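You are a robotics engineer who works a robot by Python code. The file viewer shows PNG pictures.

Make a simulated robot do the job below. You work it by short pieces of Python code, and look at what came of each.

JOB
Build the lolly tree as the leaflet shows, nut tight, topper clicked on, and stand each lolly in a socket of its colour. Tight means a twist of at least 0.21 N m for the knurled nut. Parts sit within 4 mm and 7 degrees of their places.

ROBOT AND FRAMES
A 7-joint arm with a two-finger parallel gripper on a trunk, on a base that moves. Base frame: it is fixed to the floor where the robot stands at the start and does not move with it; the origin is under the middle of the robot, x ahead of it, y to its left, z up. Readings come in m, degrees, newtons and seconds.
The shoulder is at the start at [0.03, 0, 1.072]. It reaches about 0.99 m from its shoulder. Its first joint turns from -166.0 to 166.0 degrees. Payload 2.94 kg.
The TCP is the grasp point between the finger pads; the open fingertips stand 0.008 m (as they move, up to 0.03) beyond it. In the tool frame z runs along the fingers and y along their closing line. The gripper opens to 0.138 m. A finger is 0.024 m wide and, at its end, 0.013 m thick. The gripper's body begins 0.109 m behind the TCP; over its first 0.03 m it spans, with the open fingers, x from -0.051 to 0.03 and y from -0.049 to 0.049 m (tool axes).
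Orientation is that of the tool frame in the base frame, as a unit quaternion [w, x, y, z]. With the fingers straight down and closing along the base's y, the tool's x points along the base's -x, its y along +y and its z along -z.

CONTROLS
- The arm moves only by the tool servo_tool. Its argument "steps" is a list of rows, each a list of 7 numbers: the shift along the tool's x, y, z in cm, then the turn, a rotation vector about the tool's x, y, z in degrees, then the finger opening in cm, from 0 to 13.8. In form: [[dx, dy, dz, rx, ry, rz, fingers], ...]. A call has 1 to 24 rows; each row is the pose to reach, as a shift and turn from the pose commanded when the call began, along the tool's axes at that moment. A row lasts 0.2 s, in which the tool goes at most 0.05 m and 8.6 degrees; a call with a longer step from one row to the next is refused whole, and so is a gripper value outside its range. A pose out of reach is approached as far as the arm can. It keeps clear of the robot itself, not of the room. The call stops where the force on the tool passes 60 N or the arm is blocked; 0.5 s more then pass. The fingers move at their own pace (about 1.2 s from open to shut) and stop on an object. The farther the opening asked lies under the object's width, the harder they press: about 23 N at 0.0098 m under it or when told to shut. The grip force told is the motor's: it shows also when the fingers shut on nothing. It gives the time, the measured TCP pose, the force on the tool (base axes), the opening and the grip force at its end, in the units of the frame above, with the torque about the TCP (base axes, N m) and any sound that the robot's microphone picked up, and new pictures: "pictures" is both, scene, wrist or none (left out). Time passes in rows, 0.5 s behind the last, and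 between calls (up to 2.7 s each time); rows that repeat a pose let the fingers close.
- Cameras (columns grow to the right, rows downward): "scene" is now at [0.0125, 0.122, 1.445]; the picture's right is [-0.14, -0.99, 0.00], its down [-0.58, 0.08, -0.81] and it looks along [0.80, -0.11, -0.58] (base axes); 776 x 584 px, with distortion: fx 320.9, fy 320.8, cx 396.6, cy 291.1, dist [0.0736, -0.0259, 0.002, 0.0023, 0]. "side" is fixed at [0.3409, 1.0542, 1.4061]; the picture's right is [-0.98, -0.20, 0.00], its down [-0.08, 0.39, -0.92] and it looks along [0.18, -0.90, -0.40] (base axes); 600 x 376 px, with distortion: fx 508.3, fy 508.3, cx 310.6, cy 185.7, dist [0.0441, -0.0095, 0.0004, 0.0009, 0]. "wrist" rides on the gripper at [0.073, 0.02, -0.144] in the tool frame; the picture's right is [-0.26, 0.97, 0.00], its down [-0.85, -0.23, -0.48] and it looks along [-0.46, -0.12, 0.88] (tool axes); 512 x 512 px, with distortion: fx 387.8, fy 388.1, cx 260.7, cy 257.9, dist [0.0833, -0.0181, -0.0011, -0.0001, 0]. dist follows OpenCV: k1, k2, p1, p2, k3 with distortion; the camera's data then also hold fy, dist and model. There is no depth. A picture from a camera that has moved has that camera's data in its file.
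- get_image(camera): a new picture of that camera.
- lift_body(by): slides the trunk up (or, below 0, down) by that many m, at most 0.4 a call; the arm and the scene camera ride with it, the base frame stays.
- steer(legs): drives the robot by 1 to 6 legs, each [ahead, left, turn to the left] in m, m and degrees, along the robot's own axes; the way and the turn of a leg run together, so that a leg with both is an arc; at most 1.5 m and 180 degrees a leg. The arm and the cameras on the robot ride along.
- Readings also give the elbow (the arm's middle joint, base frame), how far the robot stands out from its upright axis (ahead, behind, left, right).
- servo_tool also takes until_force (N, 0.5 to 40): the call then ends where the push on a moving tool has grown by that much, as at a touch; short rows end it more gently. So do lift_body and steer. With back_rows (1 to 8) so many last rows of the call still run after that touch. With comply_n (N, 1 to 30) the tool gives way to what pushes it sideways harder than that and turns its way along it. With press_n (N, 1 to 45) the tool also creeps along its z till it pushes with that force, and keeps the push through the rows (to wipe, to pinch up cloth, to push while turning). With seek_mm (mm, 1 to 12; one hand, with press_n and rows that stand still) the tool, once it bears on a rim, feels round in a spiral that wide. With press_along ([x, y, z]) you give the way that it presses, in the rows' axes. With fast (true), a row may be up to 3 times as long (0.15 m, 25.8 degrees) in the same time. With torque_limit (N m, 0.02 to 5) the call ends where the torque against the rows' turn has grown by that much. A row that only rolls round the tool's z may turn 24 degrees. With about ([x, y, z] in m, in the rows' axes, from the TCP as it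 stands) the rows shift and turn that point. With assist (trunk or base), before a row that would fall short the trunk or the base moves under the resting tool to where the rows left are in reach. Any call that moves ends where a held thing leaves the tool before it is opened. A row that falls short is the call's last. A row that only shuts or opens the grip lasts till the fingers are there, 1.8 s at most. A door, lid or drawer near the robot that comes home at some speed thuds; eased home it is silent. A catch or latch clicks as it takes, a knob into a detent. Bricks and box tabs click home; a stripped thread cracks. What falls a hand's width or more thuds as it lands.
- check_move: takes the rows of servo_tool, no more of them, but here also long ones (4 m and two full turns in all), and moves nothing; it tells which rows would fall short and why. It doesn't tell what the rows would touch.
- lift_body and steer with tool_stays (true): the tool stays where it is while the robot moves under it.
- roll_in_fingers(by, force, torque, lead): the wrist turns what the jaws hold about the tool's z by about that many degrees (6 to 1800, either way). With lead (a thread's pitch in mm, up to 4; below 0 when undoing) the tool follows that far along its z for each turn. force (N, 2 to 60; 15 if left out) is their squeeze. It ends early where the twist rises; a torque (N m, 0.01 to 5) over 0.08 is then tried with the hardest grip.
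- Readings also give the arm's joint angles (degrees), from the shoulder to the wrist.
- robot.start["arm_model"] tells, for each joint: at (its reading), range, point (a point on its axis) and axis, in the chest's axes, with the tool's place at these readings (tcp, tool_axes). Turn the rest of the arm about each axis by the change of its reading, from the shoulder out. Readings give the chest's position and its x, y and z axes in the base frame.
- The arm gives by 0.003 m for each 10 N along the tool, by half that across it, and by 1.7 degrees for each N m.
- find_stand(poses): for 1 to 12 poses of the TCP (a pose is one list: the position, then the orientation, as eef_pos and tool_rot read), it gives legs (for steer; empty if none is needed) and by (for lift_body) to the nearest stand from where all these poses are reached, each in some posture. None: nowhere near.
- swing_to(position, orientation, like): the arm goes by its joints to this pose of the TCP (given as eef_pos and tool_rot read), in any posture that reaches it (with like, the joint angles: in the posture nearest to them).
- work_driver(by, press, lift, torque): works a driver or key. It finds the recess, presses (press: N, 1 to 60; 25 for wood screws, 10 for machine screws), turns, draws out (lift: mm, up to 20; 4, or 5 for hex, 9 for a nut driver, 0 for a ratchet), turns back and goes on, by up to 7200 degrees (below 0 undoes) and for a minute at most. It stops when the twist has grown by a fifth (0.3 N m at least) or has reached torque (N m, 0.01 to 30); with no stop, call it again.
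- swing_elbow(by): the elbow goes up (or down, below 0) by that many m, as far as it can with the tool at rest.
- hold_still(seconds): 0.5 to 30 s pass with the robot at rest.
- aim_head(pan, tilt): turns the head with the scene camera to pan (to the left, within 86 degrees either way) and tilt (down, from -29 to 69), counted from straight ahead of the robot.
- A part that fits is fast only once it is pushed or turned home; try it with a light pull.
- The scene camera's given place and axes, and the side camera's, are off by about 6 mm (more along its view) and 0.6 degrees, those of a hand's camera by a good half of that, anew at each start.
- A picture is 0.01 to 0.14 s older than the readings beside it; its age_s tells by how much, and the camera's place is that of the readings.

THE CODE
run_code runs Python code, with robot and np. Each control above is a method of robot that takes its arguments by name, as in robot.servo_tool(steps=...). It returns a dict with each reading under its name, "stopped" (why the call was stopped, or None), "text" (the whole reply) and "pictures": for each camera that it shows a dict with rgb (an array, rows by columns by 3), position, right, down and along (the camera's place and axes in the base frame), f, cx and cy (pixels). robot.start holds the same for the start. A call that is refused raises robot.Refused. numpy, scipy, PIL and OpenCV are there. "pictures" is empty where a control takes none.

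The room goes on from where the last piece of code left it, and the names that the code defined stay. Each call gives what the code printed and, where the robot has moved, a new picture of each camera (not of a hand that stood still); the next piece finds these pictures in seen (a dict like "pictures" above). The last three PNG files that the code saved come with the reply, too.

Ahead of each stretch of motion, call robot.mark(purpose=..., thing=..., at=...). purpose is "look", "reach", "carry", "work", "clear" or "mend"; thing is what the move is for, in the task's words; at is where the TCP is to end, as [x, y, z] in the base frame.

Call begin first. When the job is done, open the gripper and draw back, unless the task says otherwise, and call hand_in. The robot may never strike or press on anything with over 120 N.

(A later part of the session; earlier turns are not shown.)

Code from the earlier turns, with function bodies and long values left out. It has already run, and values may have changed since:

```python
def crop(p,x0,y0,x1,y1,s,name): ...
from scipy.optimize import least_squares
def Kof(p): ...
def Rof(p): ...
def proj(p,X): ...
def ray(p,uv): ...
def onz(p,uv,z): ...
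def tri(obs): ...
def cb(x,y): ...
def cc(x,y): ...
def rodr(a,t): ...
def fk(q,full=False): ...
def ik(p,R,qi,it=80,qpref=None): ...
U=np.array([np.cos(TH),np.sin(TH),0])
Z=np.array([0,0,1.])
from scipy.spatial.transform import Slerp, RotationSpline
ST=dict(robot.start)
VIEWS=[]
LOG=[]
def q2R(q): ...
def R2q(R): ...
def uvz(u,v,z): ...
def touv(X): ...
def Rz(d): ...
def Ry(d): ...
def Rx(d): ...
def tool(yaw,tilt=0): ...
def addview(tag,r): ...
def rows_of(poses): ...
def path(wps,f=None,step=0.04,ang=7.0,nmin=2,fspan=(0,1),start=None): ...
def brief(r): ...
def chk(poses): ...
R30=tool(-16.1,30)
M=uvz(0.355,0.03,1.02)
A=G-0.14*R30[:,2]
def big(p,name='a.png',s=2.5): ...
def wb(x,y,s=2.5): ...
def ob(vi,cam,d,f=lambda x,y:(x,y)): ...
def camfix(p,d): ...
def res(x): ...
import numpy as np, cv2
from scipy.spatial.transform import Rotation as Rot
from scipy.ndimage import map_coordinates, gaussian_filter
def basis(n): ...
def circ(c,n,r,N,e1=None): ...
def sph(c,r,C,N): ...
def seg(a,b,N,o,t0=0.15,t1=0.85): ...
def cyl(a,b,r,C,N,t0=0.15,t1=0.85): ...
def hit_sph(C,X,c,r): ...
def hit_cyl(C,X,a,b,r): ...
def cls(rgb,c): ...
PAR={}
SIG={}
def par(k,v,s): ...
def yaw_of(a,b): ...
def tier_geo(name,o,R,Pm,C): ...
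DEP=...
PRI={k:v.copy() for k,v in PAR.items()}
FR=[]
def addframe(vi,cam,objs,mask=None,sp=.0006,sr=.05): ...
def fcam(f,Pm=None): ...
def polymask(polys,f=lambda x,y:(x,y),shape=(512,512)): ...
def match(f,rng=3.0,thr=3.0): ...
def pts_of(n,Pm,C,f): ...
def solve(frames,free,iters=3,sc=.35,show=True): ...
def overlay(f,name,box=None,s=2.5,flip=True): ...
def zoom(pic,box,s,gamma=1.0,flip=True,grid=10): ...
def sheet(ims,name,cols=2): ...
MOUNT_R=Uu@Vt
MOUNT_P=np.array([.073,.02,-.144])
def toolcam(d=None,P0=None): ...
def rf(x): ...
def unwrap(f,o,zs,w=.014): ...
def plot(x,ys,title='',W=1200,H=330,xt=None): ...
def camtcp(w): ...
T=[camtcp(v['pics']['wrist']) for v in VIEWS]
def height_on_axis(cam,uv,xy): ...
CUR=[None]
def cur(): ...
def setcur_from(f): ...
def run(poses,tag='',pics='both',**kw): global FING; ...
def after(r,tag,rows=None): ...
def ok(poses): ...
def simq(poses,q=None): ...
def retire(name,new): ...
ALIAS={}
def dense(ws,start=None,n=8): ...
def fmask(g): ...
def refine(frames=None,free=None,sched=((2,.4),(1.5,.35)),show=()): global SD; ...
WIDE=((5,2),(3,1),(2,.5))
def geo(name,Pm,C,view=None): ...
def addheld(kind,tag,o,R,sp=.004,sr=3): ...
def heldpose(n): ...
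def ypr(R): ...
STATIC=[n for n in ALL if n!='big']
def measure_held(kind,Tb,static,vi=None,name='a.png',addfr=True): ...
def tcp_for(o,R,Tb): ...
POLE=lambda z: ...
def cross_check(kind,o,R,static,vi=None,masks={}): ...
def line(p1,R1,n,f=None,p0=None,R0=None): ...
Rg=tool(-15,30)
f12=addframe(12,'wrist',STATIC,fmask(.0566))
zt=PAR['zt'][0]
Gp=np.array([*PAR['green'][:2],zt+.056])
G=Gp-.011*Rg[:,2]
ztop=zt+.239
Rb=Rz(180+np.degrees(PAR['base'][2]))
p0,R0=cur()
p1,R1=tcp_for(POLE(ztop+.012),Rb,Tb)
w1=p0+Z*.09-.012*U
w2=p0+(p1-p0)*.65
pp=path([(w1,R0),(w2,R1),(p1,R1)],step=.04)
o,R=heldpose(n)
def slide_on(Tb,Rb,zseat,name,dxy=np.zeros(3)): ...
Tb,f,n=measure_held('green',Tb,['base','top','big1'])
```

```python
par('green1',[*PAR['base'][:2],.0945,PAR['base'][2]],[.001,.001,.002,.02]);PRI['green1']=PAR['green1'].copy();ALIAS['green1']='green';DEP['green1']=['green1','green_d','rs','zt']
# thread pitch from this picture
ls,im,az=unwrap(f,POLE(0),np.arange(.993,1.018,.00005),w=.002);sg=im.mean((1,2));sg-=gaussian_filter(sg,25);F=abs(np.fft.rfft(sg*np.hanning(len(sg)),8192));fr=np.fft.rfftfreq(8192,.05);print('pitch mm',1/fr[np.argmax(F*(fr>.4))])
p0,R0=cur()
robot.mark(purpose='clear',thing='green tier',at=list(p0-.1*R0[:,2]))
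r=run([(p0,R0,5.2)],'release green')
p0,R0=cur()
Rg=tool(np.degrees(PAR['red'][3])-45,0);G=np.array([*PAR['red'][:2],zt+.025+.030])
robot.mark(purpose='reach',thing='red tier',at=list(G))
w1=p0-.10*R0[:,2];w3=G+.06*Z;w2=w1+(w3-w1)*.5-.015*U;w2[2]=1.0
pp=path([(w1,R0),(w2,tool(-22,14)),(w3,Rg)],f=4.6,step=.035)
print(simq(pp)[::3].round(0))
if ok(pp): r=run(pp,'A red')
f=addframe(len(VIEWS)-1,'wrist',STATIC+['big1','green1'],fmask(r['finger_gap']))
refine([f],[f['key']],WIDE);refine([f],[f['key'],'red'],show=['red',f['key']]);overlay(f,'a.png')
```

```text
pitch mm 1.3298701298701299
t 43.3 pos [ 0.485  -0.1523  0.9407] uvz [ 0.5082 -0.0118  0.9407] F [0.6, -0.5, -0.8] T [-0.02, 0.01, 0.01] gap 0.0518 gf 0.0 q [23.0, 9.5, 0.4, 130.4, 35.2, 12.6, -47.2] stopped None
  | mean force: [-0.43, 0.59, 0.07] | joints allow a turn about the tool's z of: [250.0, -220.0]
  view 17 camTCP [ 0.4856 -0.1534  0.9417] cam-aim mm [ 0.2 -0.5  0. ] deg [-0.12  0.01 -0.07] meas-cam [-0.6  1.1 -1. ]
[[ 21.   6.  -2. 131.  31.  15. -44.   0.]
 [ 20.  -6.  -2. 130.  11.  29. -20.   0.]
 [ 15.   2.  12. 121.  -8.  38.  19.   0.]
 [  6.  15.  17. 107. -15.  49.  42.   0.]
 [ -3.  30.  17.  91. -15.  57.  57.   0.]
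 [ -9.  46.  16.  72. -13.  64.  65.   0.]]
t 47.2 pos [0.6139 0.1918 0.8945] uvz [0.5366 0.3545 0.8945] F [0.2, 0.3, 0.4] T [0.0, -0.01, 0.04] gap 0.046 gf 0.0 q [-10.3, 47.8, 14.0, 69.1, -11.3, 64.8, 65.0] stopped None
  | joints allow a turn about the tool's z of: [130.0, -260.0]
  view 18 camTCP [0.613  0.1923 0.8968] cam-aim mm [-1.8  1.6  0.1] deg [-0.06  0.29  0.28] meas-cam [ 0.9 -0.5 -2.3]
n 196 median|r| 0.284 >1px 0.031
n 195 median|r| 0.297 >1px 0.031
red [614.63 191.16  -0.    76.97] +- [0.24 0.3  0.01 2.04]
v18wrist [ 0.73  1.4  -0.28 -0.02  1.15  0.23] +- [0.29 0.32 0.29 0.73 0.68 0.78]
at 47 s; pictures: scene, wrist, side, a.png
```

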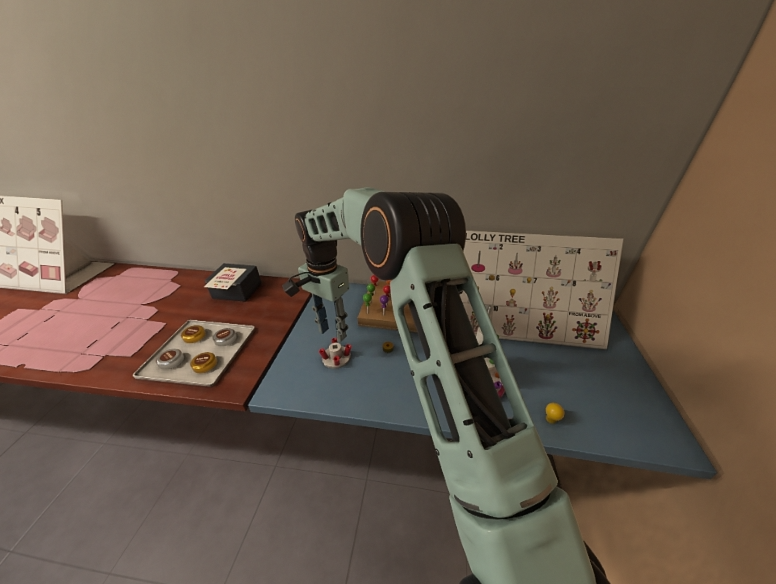

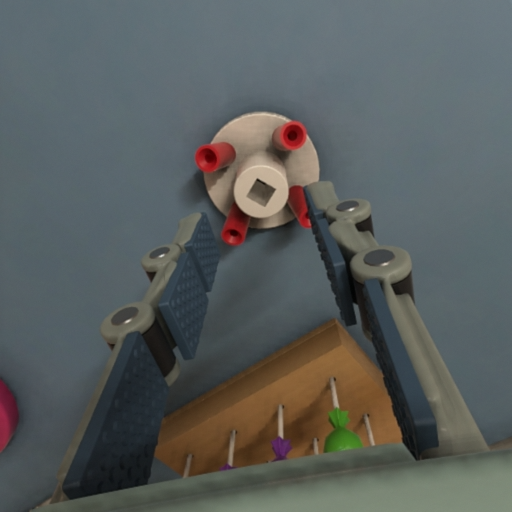

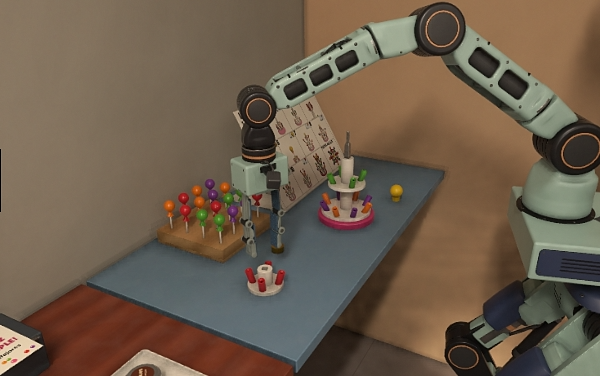

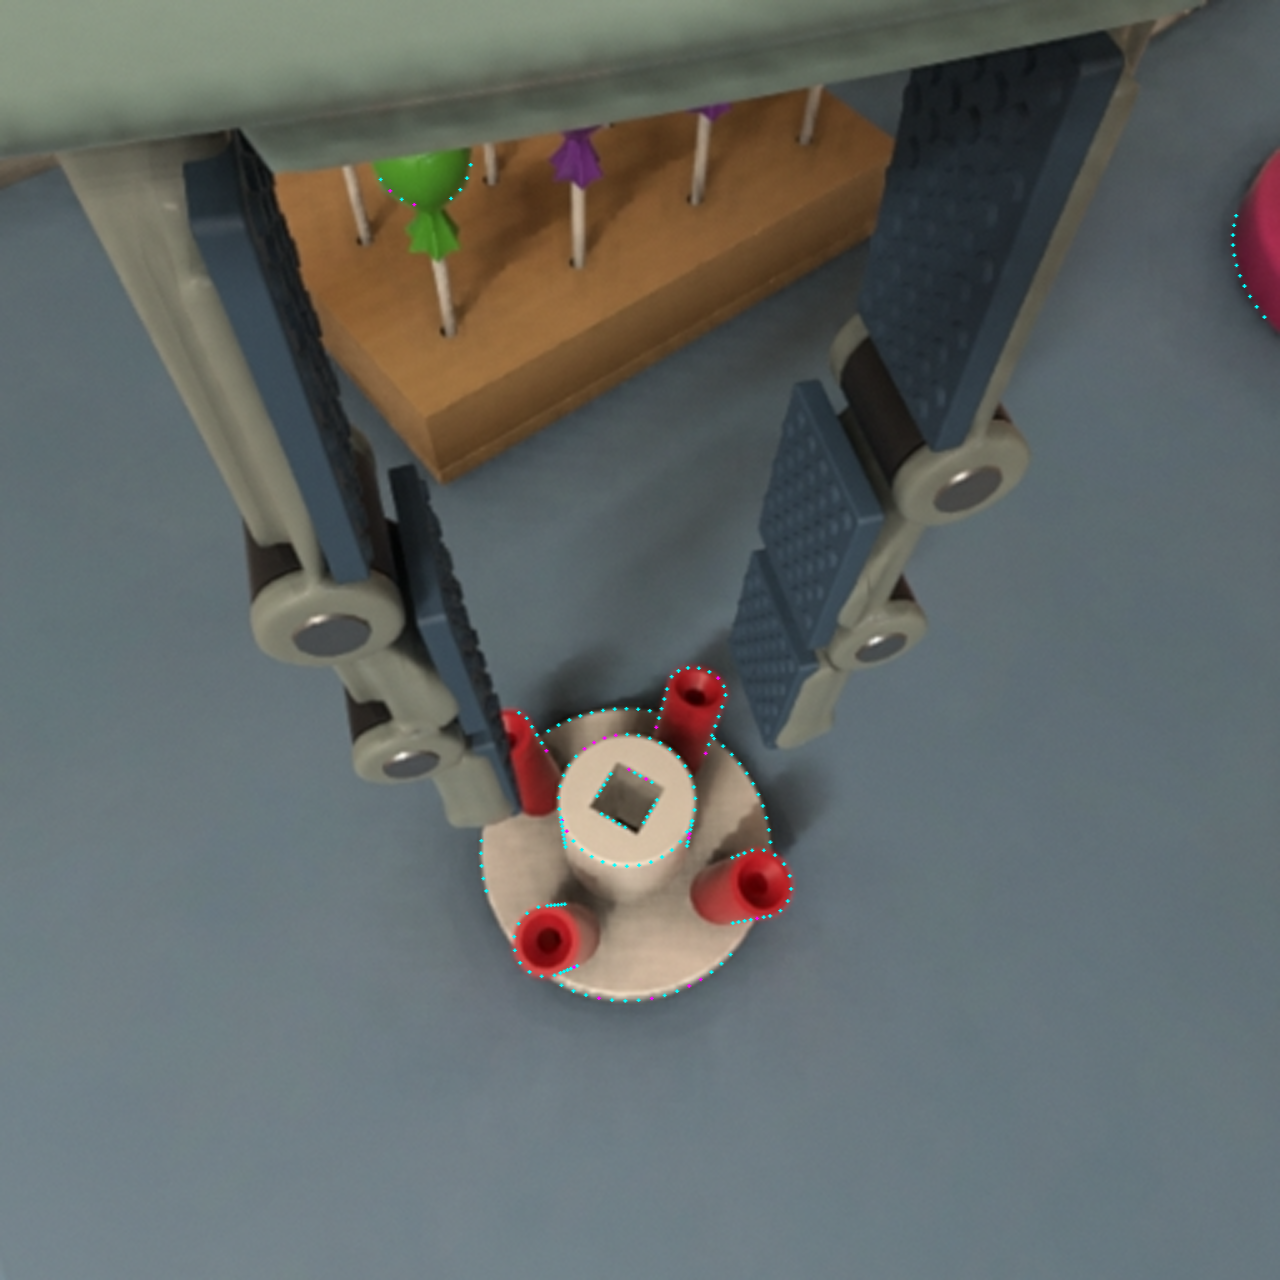

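```python
setcur_from(f)
Rg=tool(np.degrees(PAR['red'][3])-45,0);G=np.array([*PAR['red'][:2],zt+.025+.030])
pp=path([(G,Rg)],f=4.4,step=.018);pp+=[(G,Rg,4.4),(G,Rg,2.0)]
if ok(pp): r=run(pp,'grip red')
p0,R0=cur();Tb=(R0.T@(np.array([*PAR['red'][:2],zt])-p0),R0.T@Rz(np.degrees(PAR['red'][3])))
STATIC.remove('red');STATIC+=['big1','green1']
Tb,f,n=measure_held('red',Tb,STATIC);print(Tb[0])
```

```text
t 49.2 pos [0.6139 0.1906 0.8347] uvz [0.537  0.3534 0.8347] F [1.1, 0.4, -0.2] T [0.03, 0.0, 0.01] gap 0.0322 gf 22.4 q [-9.7, 52.3, 14.7, 71.6, -13.8, 57.9, 66.8] stopped None
  | mean force: [-0.21, -0.08, -0.11] | joints allow a turn about the tool's z of: [140.0, -260.0]
  view 19 camTCP [0.6157 0.1891 0.8351] cam-aim mm [ 1.  -2.1 -1.6] deg [-0.13 -0.01  0.11] meas-cam [-1.8  1.5 -0.4]
n 111 median|r| 0.276 >1px 0.036
 view corr [ 0.01 -0.03 -0.04  0.02  0.    0.  ] held at [0.6152 0.1893 0.7808] ypr [ 4.47 -0.32 -0.14] +- [0.63 0.63 0.63 3.05 3.29 2.36] 
 moved in hand mm [-1.65 -1.1   0.91] deg [-0.13 -0.33 -0.06]
[ 0.0006 -0.0001  0.0543]
at 49 s; pictures: scene, wrist, side, a.png
```

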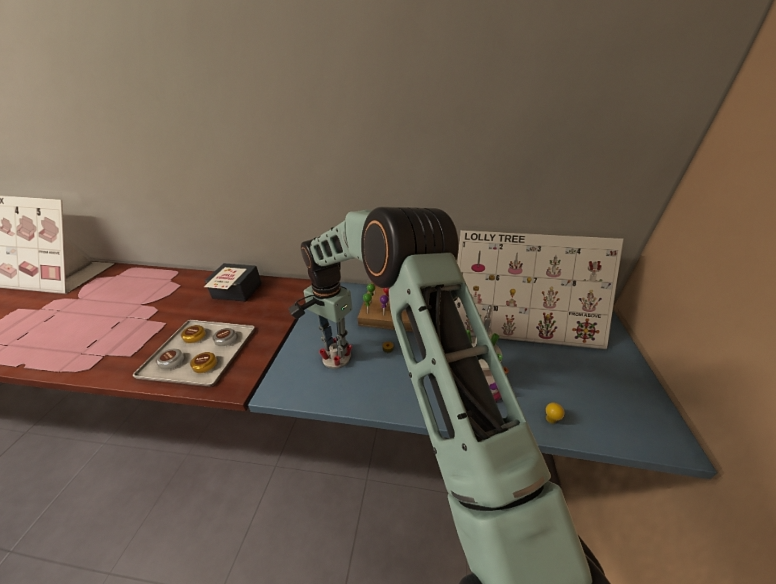

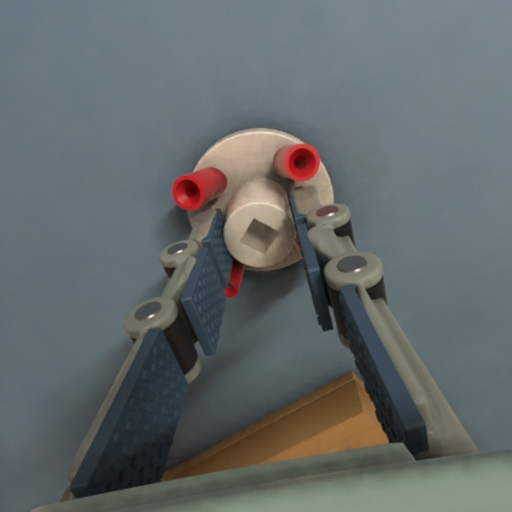

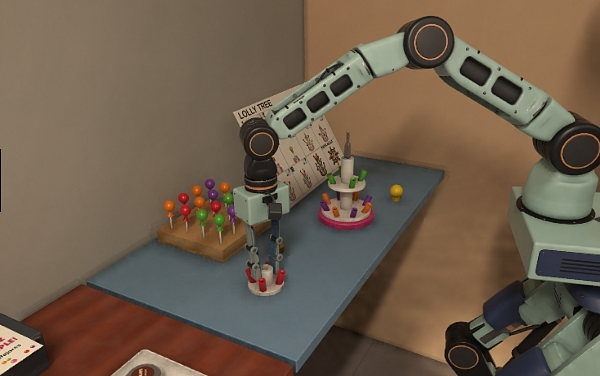

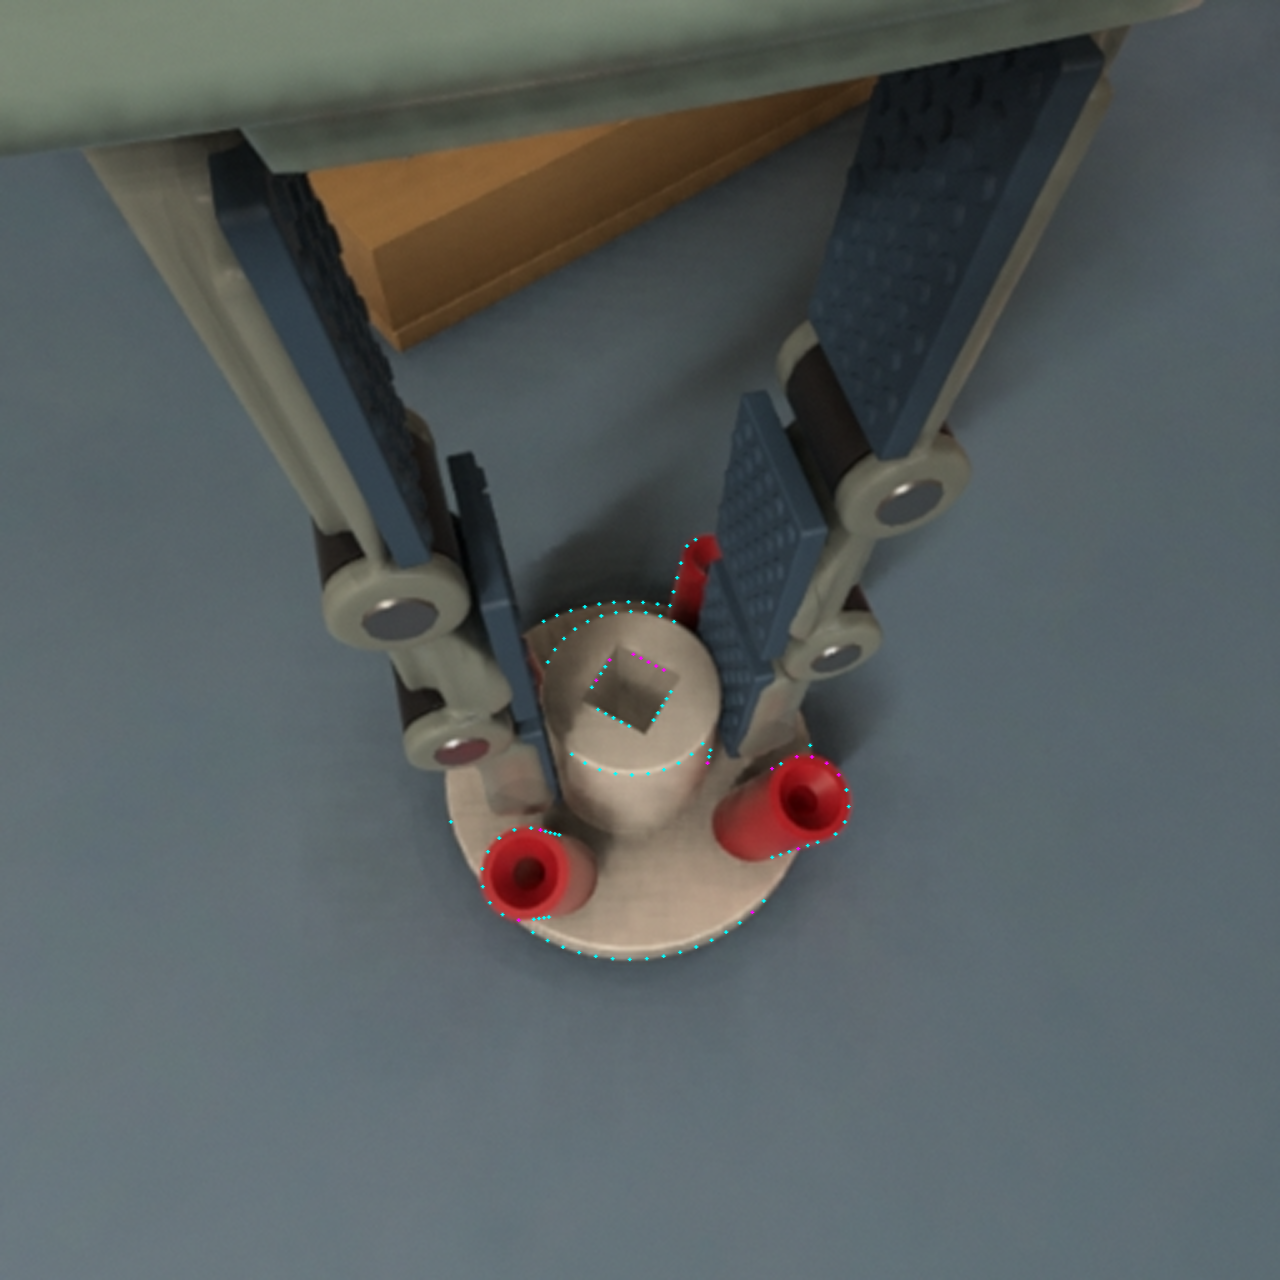

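```python
for fr_ in FR:
    if fr_['cam']=='wrist': SIG[fr_['key']][:]=[.001]*3+[np.radians(.09)]*3
_addframe=addframe
def addframe(vi,cam,objs,mask=None,sp=.001,sr=.09): return _addframe(vi,cam,objs,mask,sp,sr)
Rb=Rz(np.degrees(PAR['base'][2]))
p0,R0=cur();p1,R1=tcp_for(POLE(ztop+.012),Rb,Tb)
robot.mark(purpose='carry',thing='red tier',at=list(tcp_for(POLE(zt+.169),Rb,Tb)[0]))
w1=p0+Z*.07;w2=p0+(p1-p0)*.68;w2[2]=p1[2]+.006
pp=path([(w1,R0),(w2,R1),(p1,R1)],step=.04)
if ok(pp): r=run(pp,'red over pole')
Tb,f,n=measure_held('red',Tb,STATIC)
o,R=heldpose(n);print('wrist: off pole mm',(o-POLE(ztop))*1000)
fs=cross_check('red',o,R,['base','big1','green1'])
```

```text
t 52.7 pos [ 0.4861 -0.1532  1.0857] uvz [ 0.5095 -0.0124  1.0857] F [0.9, 0.2, -1.1] T [-0.05, 0.05, 0.01] gap 0.0322 gf 22.7 q [23.1, 16.3, 5.6, 87.3, -1.3, 76.6, 46.1] stopped None
  | joints allow a turn about the tool's z of: [130.0, -230.0]
  view 20 camTCP [ 0.4867 -0.1543  1.0866] cam-aim mm [-4.9 -0.1 -0.5] deg [ 0.21 -0.16 -0.26] meas-cam [-0.6  1.1 -0.9]
n 296 median|r| 0.252 >1px 0.084
 view corr [ 1.06 -0.99 -0.12  0.29  0.19 -0.6 ] held at [ 0.4868 -0.1523  1.0316] ypr [-18.56   0.43   0.68] +- [0.24 0.2  0.37 2.69 4.04 2.4 ] 
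 moved in hand mm [ 0.23 -0.2   0.26] deg [0.06 0.66 0.05]
wrist: off pole mm [-4.1762  1.3858 10.8645]
n 1077 median|r| 0.213 >1px 0.07
 fixed cams: held at [ 0.4864 -0.152   1.0329] diff mm [-0.47  0.3   1.29] +- [0.19 0.18 0.16]
at 53 s; pictures: scene, wrist, side, a.png
```

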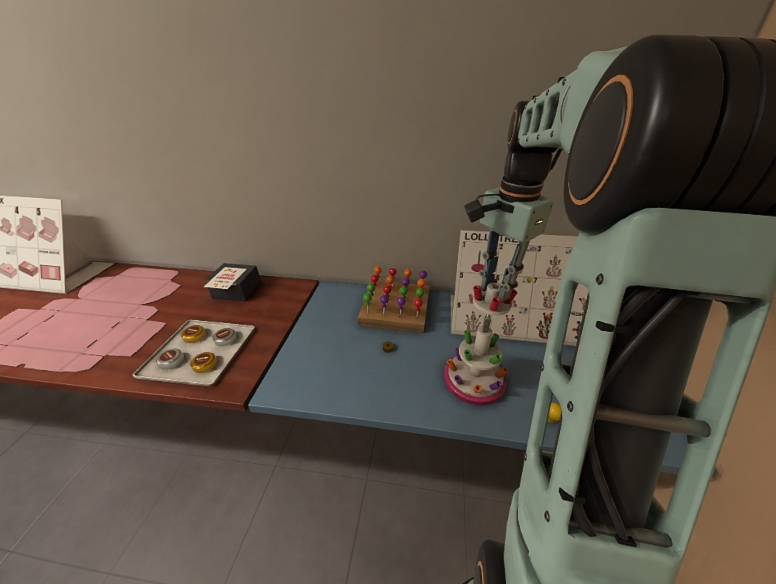

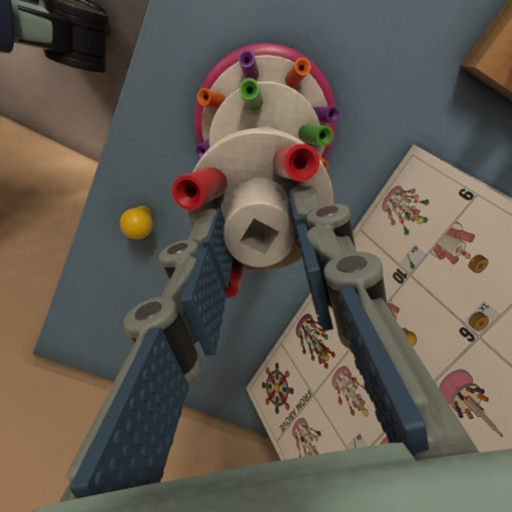

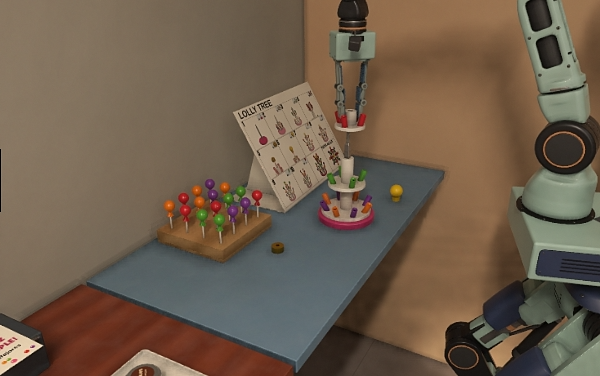

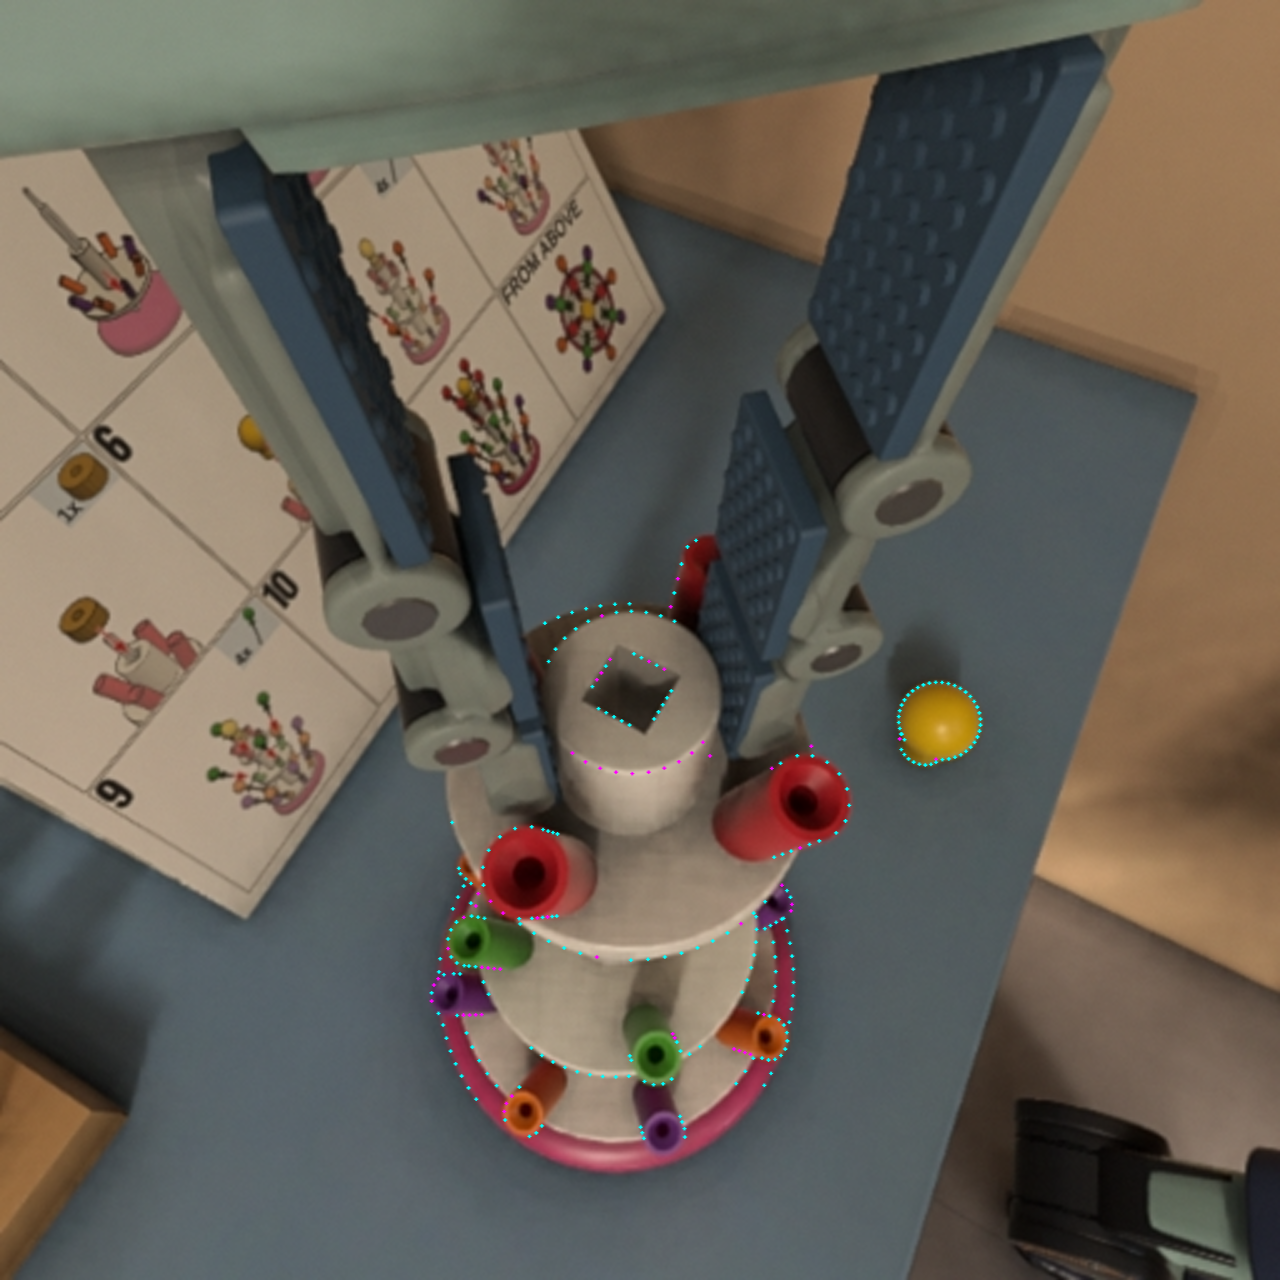

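```python
def best_pose(vi):
    for f in FR:
        if f['vi']==vi and f['cam']=='wrist': return camtcp(camfix(f['pic'],PAR[f['key']]))
    return camtcp(VIEWS[vi]['pics']['wrist'])
def step(C,row): 
    row=np.array(row);return C[0]+C[1]@row[:3]/100,C[1]@Rot.from_rotvec(np.radians(row[3:6])).as_matrix()
def chain(x,upto=None,show=False):
    C=(T[0][0]+x[:3],Rot.from_rotvec(x[3:]).as_matrix()@T[0][1]);out=[];Cs=[C]
    for vi in range(1,len(VIEWS) if upto is None else upto):
        v=VIEWS[vi];P_,R_=best_pose(vi)
        if vi<3:
            tp=[M,A][vi-1];u=VIEWS[vi-1];C=(C[0]+C[1]@u['R'].T@(tp-u['p']),C[1]@u['R'].T@R30)
        else:
            C1=step(C,v['rows'][-1])
            if LOG[vi-1]['stopped']:
                d=C1[0]-step(C,v['rows'][-2])[0];d/=np.linalg.norm(d);C1=(C1[0]+d*((P_-C1[0])@d),C1[1])
            C=C1
        Cs.append(C);e=np.r_[(P_-C[0])*1000,np.degrees(Rot.from_matrix(R_@C[1].T).as_rotvec())];out.append(e*[1,1,1,5,5,5])
        if show: print(vi,v['tag'].ljust(16),e.round(2),'meas',((v['p']-C[0])*1000).round(1))
    return np.concatenate(out),Cs
s=least_squares(lambda x:chain(x)[0],np.zeros(6),x_scale=1e-3);print(s.x*1000);_,Cs=chain(s.x,show=True);XC=s.x
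```

```text
[ 0.1271 -0.2066  0.9389  0.3736  0.0775 -0.3895]
1 M                [ 1.08 -0.36  2.02 -0.02  0.3  -0.03] meas [-0.3 -0.1 -0. ]
2 A_big            [-1.29  1.66 -0.49 -0.01 -0.1  -0.  ] meas [-2.3  1.7 -3.4]
3 G_big            [ 0.14 -0.62  0.88  0.2   0.19  0.14] meas [-1.3  0.5 -0.3]
4 A2_big           [ 0.3   0.39 -0.61 -0.25 -0.04 -0.08] meas [-1.5  0.8 -1.4]
5 G2_big           [-1.21 -0.26 -0.64 -0.17 -0.01  0.01] meas [-0.8  0.4 -3.5]
6 grip_big         [-1.05 -0.07 -0.4  -0.13 -0.09  0.04] meas [-0.5  0.5 -3.4]
7 big over pole    [-0.25 -0.72 -0.29  0.04  0.03 -0.14] meas [-0.8 -0.5 -3. ]
8 big on square    [-0.14  0.16 -0.1   0.09  0.02  0.01] meas [-1.6  0.5 -1. ]
9 big half down    [ 0.39  0.96 -0.36  0.2  -0.02  0.24] meas [-0.6  0.9 -1.1]
10 big seated       [ 0.4   0.41 -0.01 -0.   -0.04 -0.1 ] meas [-0.1  0.3 -2.3]
11 release big      [ 0.41  0.26 -0.01  0.01 -0.09 -0.12] meas [ 0.1  0.3 -2.2]
12 A green          [-0.18 -0.15 -0.53  0.02  0.09  0.13] meas [-1.2  1.2 -3. ]
13 grip green       [ 0.09 -1.66 -0.53 -0.03 -0.14 -0.13] meas [-0.7  0.3 -2.7]
14 green over pole  [-0.5   0.01 -2.25  0.06 -0.21  0.15] meas [-1.   0.1 -2.5]
15 green on square  [-0.24  0.55 -0.52  0.05 -0.12  0.21] meas [-0.5  0.9 -2.7]
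16 green seated     [-0.07  0.33 -0.    0.13 -0.09 -0.08] meas [-0.5  0.9 -0.9]
17 release green    [ 0.1  -0.17  0.05  0.02 -0.08 -0.15] meas [-0.5  0.9 -0.9]
18 A red            [ 0.68  0.77  1.39 -0.    0.16  0.15] meas [ 0.2  0.7 -1.9]
19 grip red         [ 1.55 -1.27 -0.16 -0.13  0.15  0.26] meas [-0.2  0.2 -0.6]
20 red over pole    [-0.26 -0.21  0.06  0.09 -0.    0.04] meas [-1.8 -0.2 -0.4]
at 53 s; pictures: none, as the robot has not moved
```

```python
CUR[0]=Cs[-1]
for v,C in zip(VIEWS,Cs): v['cmd']=C
ACT=[best_pose(len(VIEWS)-1)]
def setcur_from(f): ACT[0]=camtcp(camfix(f['pic'],PAR[f['key']]))
def after(r,tag,rows=None,resync=False):
    ST.update(r); LOG.append({k:v for k,v in r.items() if k!='pictures'}); brief(r)
    pics=dict(r['pictures'])
    for c in('wrist','side','scene'):
        if c not in pics: pics[c]=robot.get_image(camera=c)['pictures'][c]
    r['pictures']=pics;v=addview(tag,r);v['rows']=rows
    C=CUR[0];tp,tR=camtcp(pics['wrist']);pm=.5*tp+.5*(v['p']-v['R']@np.array([-.0004,0,.002]))
    if rows is None or resync: C1=(pm,Slerp([0,1],Rot.from_matrix([tR,v['R']]))(.5).as_matrix())
    else:
        C1=step(C,rows[-1])
        if r['stopped']:
            k=int(r['stopped'].split('row')[1].split(':')[0].split()[0].strip(',')) if 'row' in r['stopped'] else len(rows)
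            a=step(C,rows[k-2]) if k>1 else C;b=step(C,rows[k-1]);d=b[0]-a[0];d/=np.linalg.norm(d)+1e-12
            C1=(b[0]+d*((pm-b[0])@d),b[1])
    CUR[0]=C1;v['cmd']=C1;ACT[0]=C1
    print('  view',len(VIEWS)-1,'cmd',C1[0],'cam-cmd mm',((tp-C1[0])*1000).round(1),'deg',np.degrees(Rot.from_matrix(tR@C1[1].T).as_rotvec()).round(2),'meas-cmd',((v['p']-C1[0])*1000).round(1))
def set_prior(f):
    v=VIEWS[f['vi']];w=f['pic'];R=Rof(w);Cp_,CR_=v['cmd'];k=f['key']
    d=np.r_[R@(Cp_+CR_@MOUNT_P-w['position']),Rot.from_matrix(R@(MOUNT_R@CR_.T).T).as_rotvec()]
    PRI[k]=d*[.55,.55,.55,.35,.35,.35];SIG[k][:]=[.0006]*3+[np.radians(.08)]*3
def addframe(vi,cam,objs,mask=None):
    f=_addframe(vi,cam,objs,mask)
    if cam=='wrist': set_prior(f);PAR[f['key']]=PRI[f['key']].copy()
    return f
for fr_ in FR:
    if fr_['cam']=='wrist': set_prior(fr_)
def measure_held(kind,Tb,static,vi=None,name='a.png',sp=.004,sr=3):
    vi=len(VIEWS)-1 if vi is None else vi
    f=addframe(vi,'wrist',static,fmask(VIEWS[vi]['gap']));setcur_from(f);p0,R0=ACT[0]
    n=addheld(kind,vi,p0+R0@Tb[0],R0@Tb[1],sp,sr);f['objs'].append(n)
    refine([f],[n,f['key']],WIDE+((1.5,.35),));setcur_from(f);p0,R0=ACT[0];o,R=heldpose(n)
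    Tn=(R0.T@(o-p0),R0.T@R)
    print(' act-cmd',((p0-cur()[0])*1000).round(2),'held at',o,'ypr',ypr(R),'in hand',(Tn[0]*1000).round(1),'\n moved in hand mm',((Tn[0]-Tb[0])*1000).round(2),'deg',np.degrees(Rot.from_matrix(Tn[1]@Tb[1].T).as_rotvec()).round(2))
    overlay(f,name);return Tn,f,n
refine(show=['zt','base','big1','green1','cam_wrist','nut','nut_d','top','top_d'])
print([ (fr_['vi'],((PAR[fr_['key']]-PRI[fr_['key']])*1000).round(1)) for fr_ in FR if fr_['cam']=='wrist'])
zt=PAR['zt'][0];ztop=zt+.239
setcur_from(f);o,R=heldpose(n);print('off',(o-POLE(ztop))*1000,ypr(R),'act-cmd',(ACT[0][0]-cur()[0])*1000)
p0,R0=ACT[0];Tb=(R0.T@(o-p0),R0.T@Rz(ypr(R)[0]))
r=slide_on(Tb,Rb,zt+.020+2*.0745,'red')
Tb,f,n=measure_held('red',Tb,STATIC)
print('off pole mm',(heldpose(n)[0]-POLE(zt+.169))*1000)
```

```text
n 7556 median|r| 0.18 >1px 0.041
zt [781.98] +- [0.47]
base [ 491.   -153.45 -320.19] +- [0.32 0.31 4.39]
big1 [ 491.09 -153.87   20.16 -321.54] +- [0.33 0.32 0.28 1.45]
green1 [ 490.81 -153.71   94.65 -322.13] +- [0.33 0.34 0.89 3.41]
cam_wrist [ 0.84  0.43  1.91 -5.65 -2.16 -1.31] +- [0.24 0.33 0.43 0.59 0.8  0.65]
nut [625.74  48.76] +- [0.34 0.35]
nut_d [14.84 13.88] +- [0.05 0.12]
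top [ 365.49 -286.35] +- [0.4  0.37]
top_d [17.81 29.07 10.75] +- [0.04 0.15 0.08]
[(0, array([ 0.4,  0.3,  0.3, -0.5,  0.3, -0.5])), (1, array([ 0.4,  1.4,  0.1,  1.5, -0.9, -0.1])), (2, array([ 0.4, -1.1, -0.5, -1. ,  1.1, -0.7])), (3, array([-0.2,  1.3,  0. ,  1.7, -0.3,  0.7])), (4, array([-0.1, -0.4,  0.1, -1.7, -1.2,  0.3])), (5, array([-0.7, -0.6,  0.5, -0.9, -0.4, -0.4])), (6, array([-0.6, -0.4,  0.3, -0.2, -0.3, -0.3])), (7, array([-0.3,  0. ,  0.2, -0.3, -0.6, -0. ])), (8, array([-0. , -0. , -0.1,  0.1, -0.4,  0.2])), (10, array([ 0.4,  0.1,  0.1,  0.2, -0.1, -0.3])), (12, array([ 0.2, -0.3, -0.7, -0.6,  1.3, -1. ])), (13, array([-0.3, -0.1, -0.1, -0.2, -0.6,  0.4])), (14, array([-0.3, -0.5, -0.4,  1.5,  0.1,  0.7])), (16, array([0.3, 0.2, 0.1, 0.2, 0.9, 1.1])), (18, array([ 0.5,  0.8, -0.3, -0.2,  0.9, -0.6])), (19, array([ 0., -0., -0.,  0.,  0.,  0.])), (20, array([-0. , -0.2,  0.1,  0.2,  0.1,  0.5]))]
off [-4.1866  1.4017 11.2814] [-18.49   0.3    1.02] act-cmd [-0.5511 -0.4787 -0.0159]
t 55.6 pos [ 0.491  -0.1538  1.026 ] uvz [ 0.5144 -0.0116  1.026 ] F [0.2, 0.2, -1.0] T [-0.01, 0.04, -0.09] gap 0.0322 gf 23.4 q [22.7, 19.2, 5.2, 93.2, -1.5, 67.9, 46.1] stopped None
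  | joints allow a turn about the tool's z of: [130.0, -260.0]
  view 21 cmd [ 0.4915 -0.1548  1.0258] cam-cmd mm [0.1 1.1 0.4] deg [-0.03 -0.05 -0.01] meas-cmd [-0.5  1.   0.2]
t 57.5 pos [ 0.4908 -0.154   1.0033] uvz [ 0.5143 -0.0119  1.0033] F [-1.4, -0.1, 0.1] T [0.0, -0.01, 0.0] gap 0.0322 gf 22.9 q [22.6, 20.3, 5.0, 95.3, -1.6, 64.6, 46.1] stopped stopped in row 5: the force on the tool changed by as much as was asked; the commanded pose now lies on the row's line, as far along as the tool got
  | joints allow a turn about the tool's z of: [170.0, -260.0] | stopped in row 5: the force on the tool changed by as much as was asked; the commanded pose now lies on the row's line, as far along as the tool got
  view 22 cmd [ 0.4915 -0.1548  1.0053] cam-cmd mm [0.  0.7 0. ] deg [ 0.   -0.01  0.11] meas-cmd [-0.7  0.8 -2. ]
n 318 median|r| 0.181 >1px 0.066
 act-cmd [ 0.29  0.18 -0.15] held at [ 0.4913 -0.1534  0.9516] ypr [-18.26   0.18   0.58] in hand [ 1.1  0.  53.6] 
 moved in hand mm [-0.08 -0.12 -0.2 ] deg [-0.23  0.6   0.06]
off pole mm [0.2802 0.0178 0.5768]
at 57 s; pictures: scene, wrist, side, a.png
```

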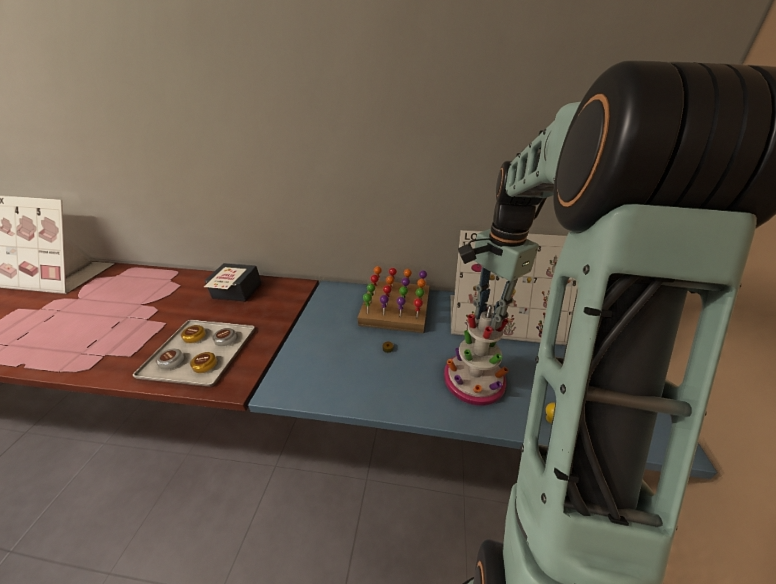

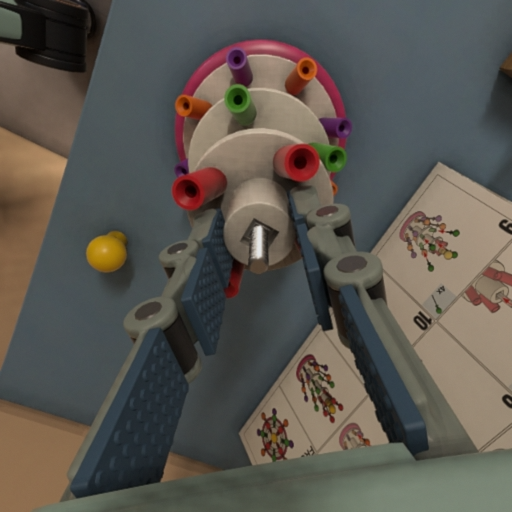

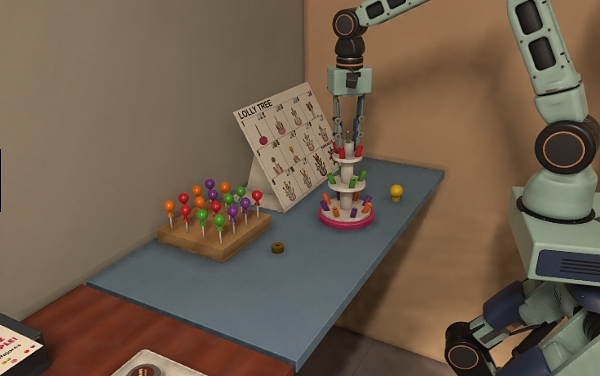

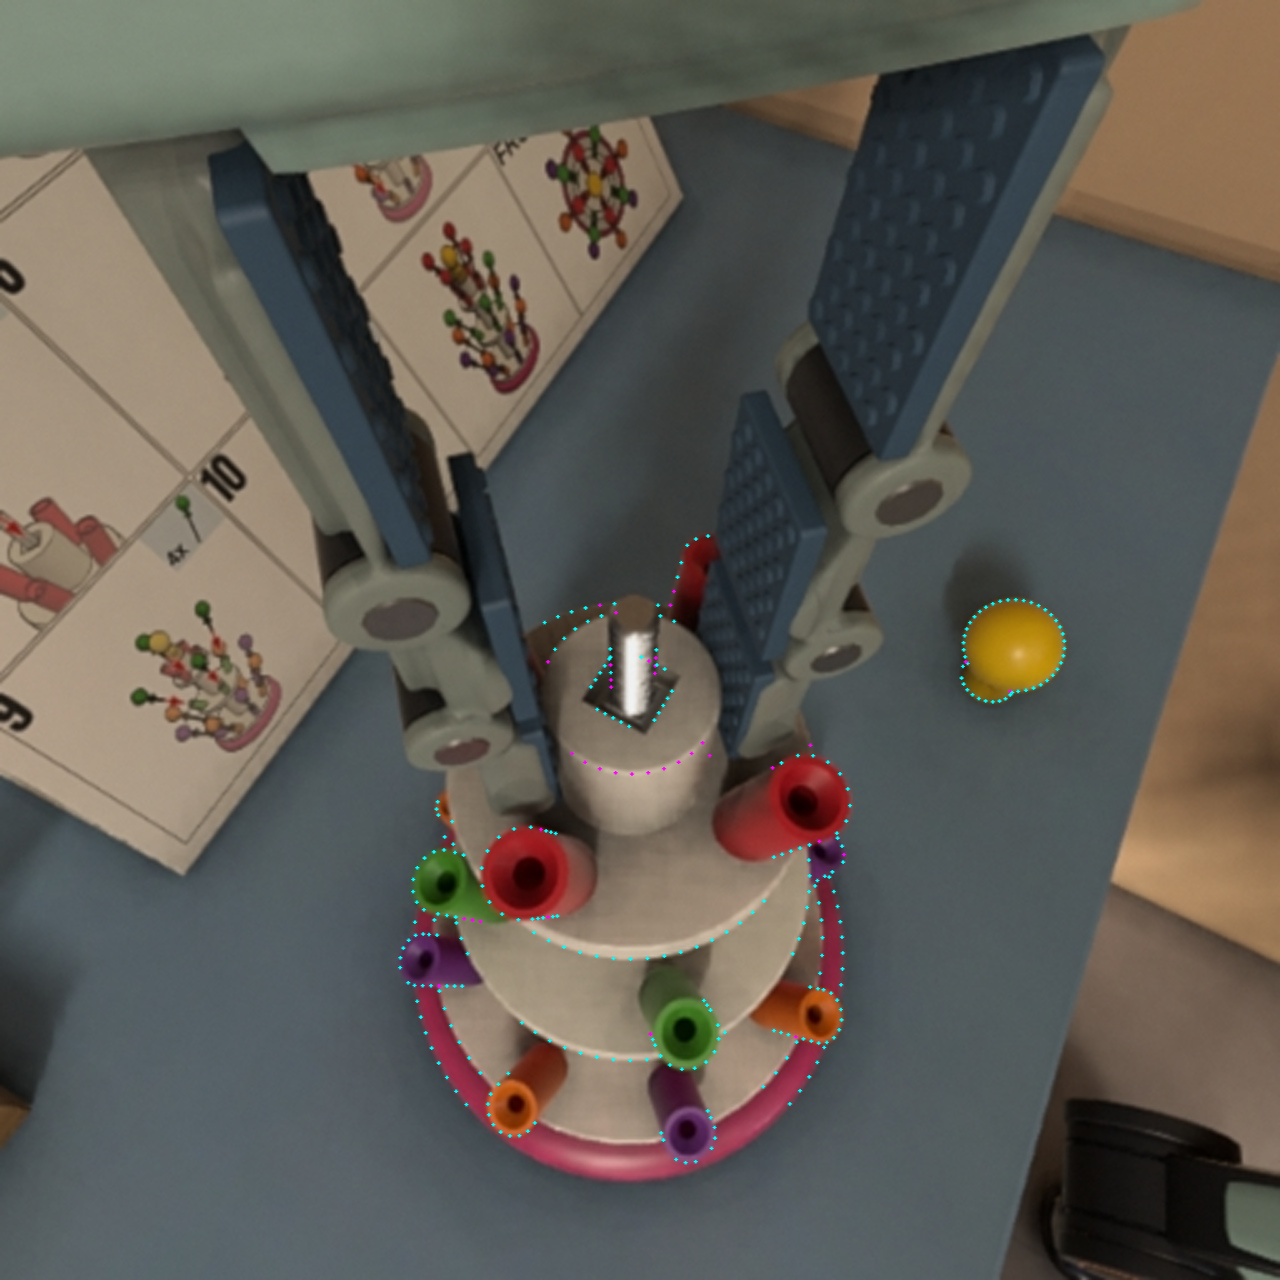

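```python
par('red1',[*PAR['base'][:2],.1692,PAR['base'][2]],[.001,.001,.002,.02]);PRI['red1']=PAR['red1'].copy();ALIAS['red1']='red';DEP['red1']=['red1','red_d','rs','zt'];STATIC+=['red1']
tc=toolcam()
for uv,y in((wb(737,757),-.0161),(wb(560,800),.0161)):
    d=ray(tc,uv);
    print('tip corner on y plane',tc['position']+d*((y-tc['position'][1])/d[1]),'on x plane',tc['position']+d*((.0117-tc['position'][0])/d[0]))
p0,R0=cur()
robot.mark(purpose='clear',thing='red tier',at=list(p0+.065*Z))
r=run([(p0,R0,4.4)],'release red')
Rg=tool(-30,0);G=np.array([*PAR['nut'],zt+.0335])
robot.mark(purpose='reach',thing='nut',at=list(G))
w1=p0+.06*Z;w3=G+.045*Z;w2=w1+(w3-w1)*.42;w2[2]=1.055;w2b=w1+(w3-w1)*.9;w2b[2]=.94
pp=path([(w1,R0),(w2,tool(-50,0)),(w2b,tool(-34,0)),(w3,Rg)],f=4.4,step=.035)
for p,R,f in pp: print(touv(p))
if ok(pp): r=run(pp,'A nut')
f=addframe(len(VIEWS)-1,'wrist',STATIC,fmask(r['finger_gap']))
refine([f],[f['key']],WIDE);setcur_from(f);print('act-cmd',(ACT[0][0]-cur()[0])*1000);overlay(f,'a.png')
```

```text
tip corner on y plane [ 0.0148 -0.0161  0.0211] on x plane [ 0.0117 -0.0181  0.0302]
tip corner on y plane [0.01   0.0161 0.0337] on x plane [0.0117 0.0162 0.0287]
t 58.0 pos [ 0.4908 -0.154   1.0033] uvz [ 0.5143 -0.0119  1.0033] F [0.4, 0.0, -0.8] T [-0.04, 0.01, -0.03] gap 0.0446 gf 0.0 q [22.6, 20.3, 5.0, 95.3, -1.6, 64.6, 46.1] stopped None
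  | mean force: [0.37, -0.09, 0.31] | joints allow a turn about the tool's z of: [170.0, -260.0]
  view 23 cmd [ 0.4915 -0.1548  1.0053] cam-cmd mm [0.  0.7 0. ] deg [-0.   -0.01  0.11] meas-cmd [-0.7  0.8 -2. ]
[ 0.5152 -0.0125  1.0236]
[ 0.5152 -0.0125  1.0567]
[0.5208 0.0056 1.064 ]
[0.5306 0.0371 1.0613]
[0.5404 0.0685 1.0577]
[0.55   0.0993 1.0505]
[0.5584 0.1264 1.0335]
[0.5657 0.1497 1.0112]
[0.572  0.17   0.9859]
[0.5775 0.1876 0.9584]
[0.5819 0.2019 0.9288]
[0.5852 0.2126 0.8977]
[0.5871 0.2185 0.8719]
[0.5877 0.2204 0.8605]
t 61.2 pos [0.626  0.049  0.8588] uvz [0.5879 0.2207 0.8588] F [0.1, 0.5, 1.4] T [-0.01, -0.01, -0.01] gap 0.0446 gf 0.1 q [3.4, 47.2, 13.1, 76.7, -11.4, 57.3, 42.0] stopped None
  | joints allow a turn about the tool's z of: [170.0, -240.0]
  view 24 cmd [0.6257 0.0488 0.8605] cam-cmd mm [-0.  -1.2 -1.8] deg [-0.08 -0.15 -0.1 ] meas-cmd [ 0.3  0.2 -1.7]
n 49 median|r| 0.232 >1px 0.061
act-cmd [-0.7493 -0.4815 -0.4776]
at 61 s; pictures: scene, wrist, side, a.png
```

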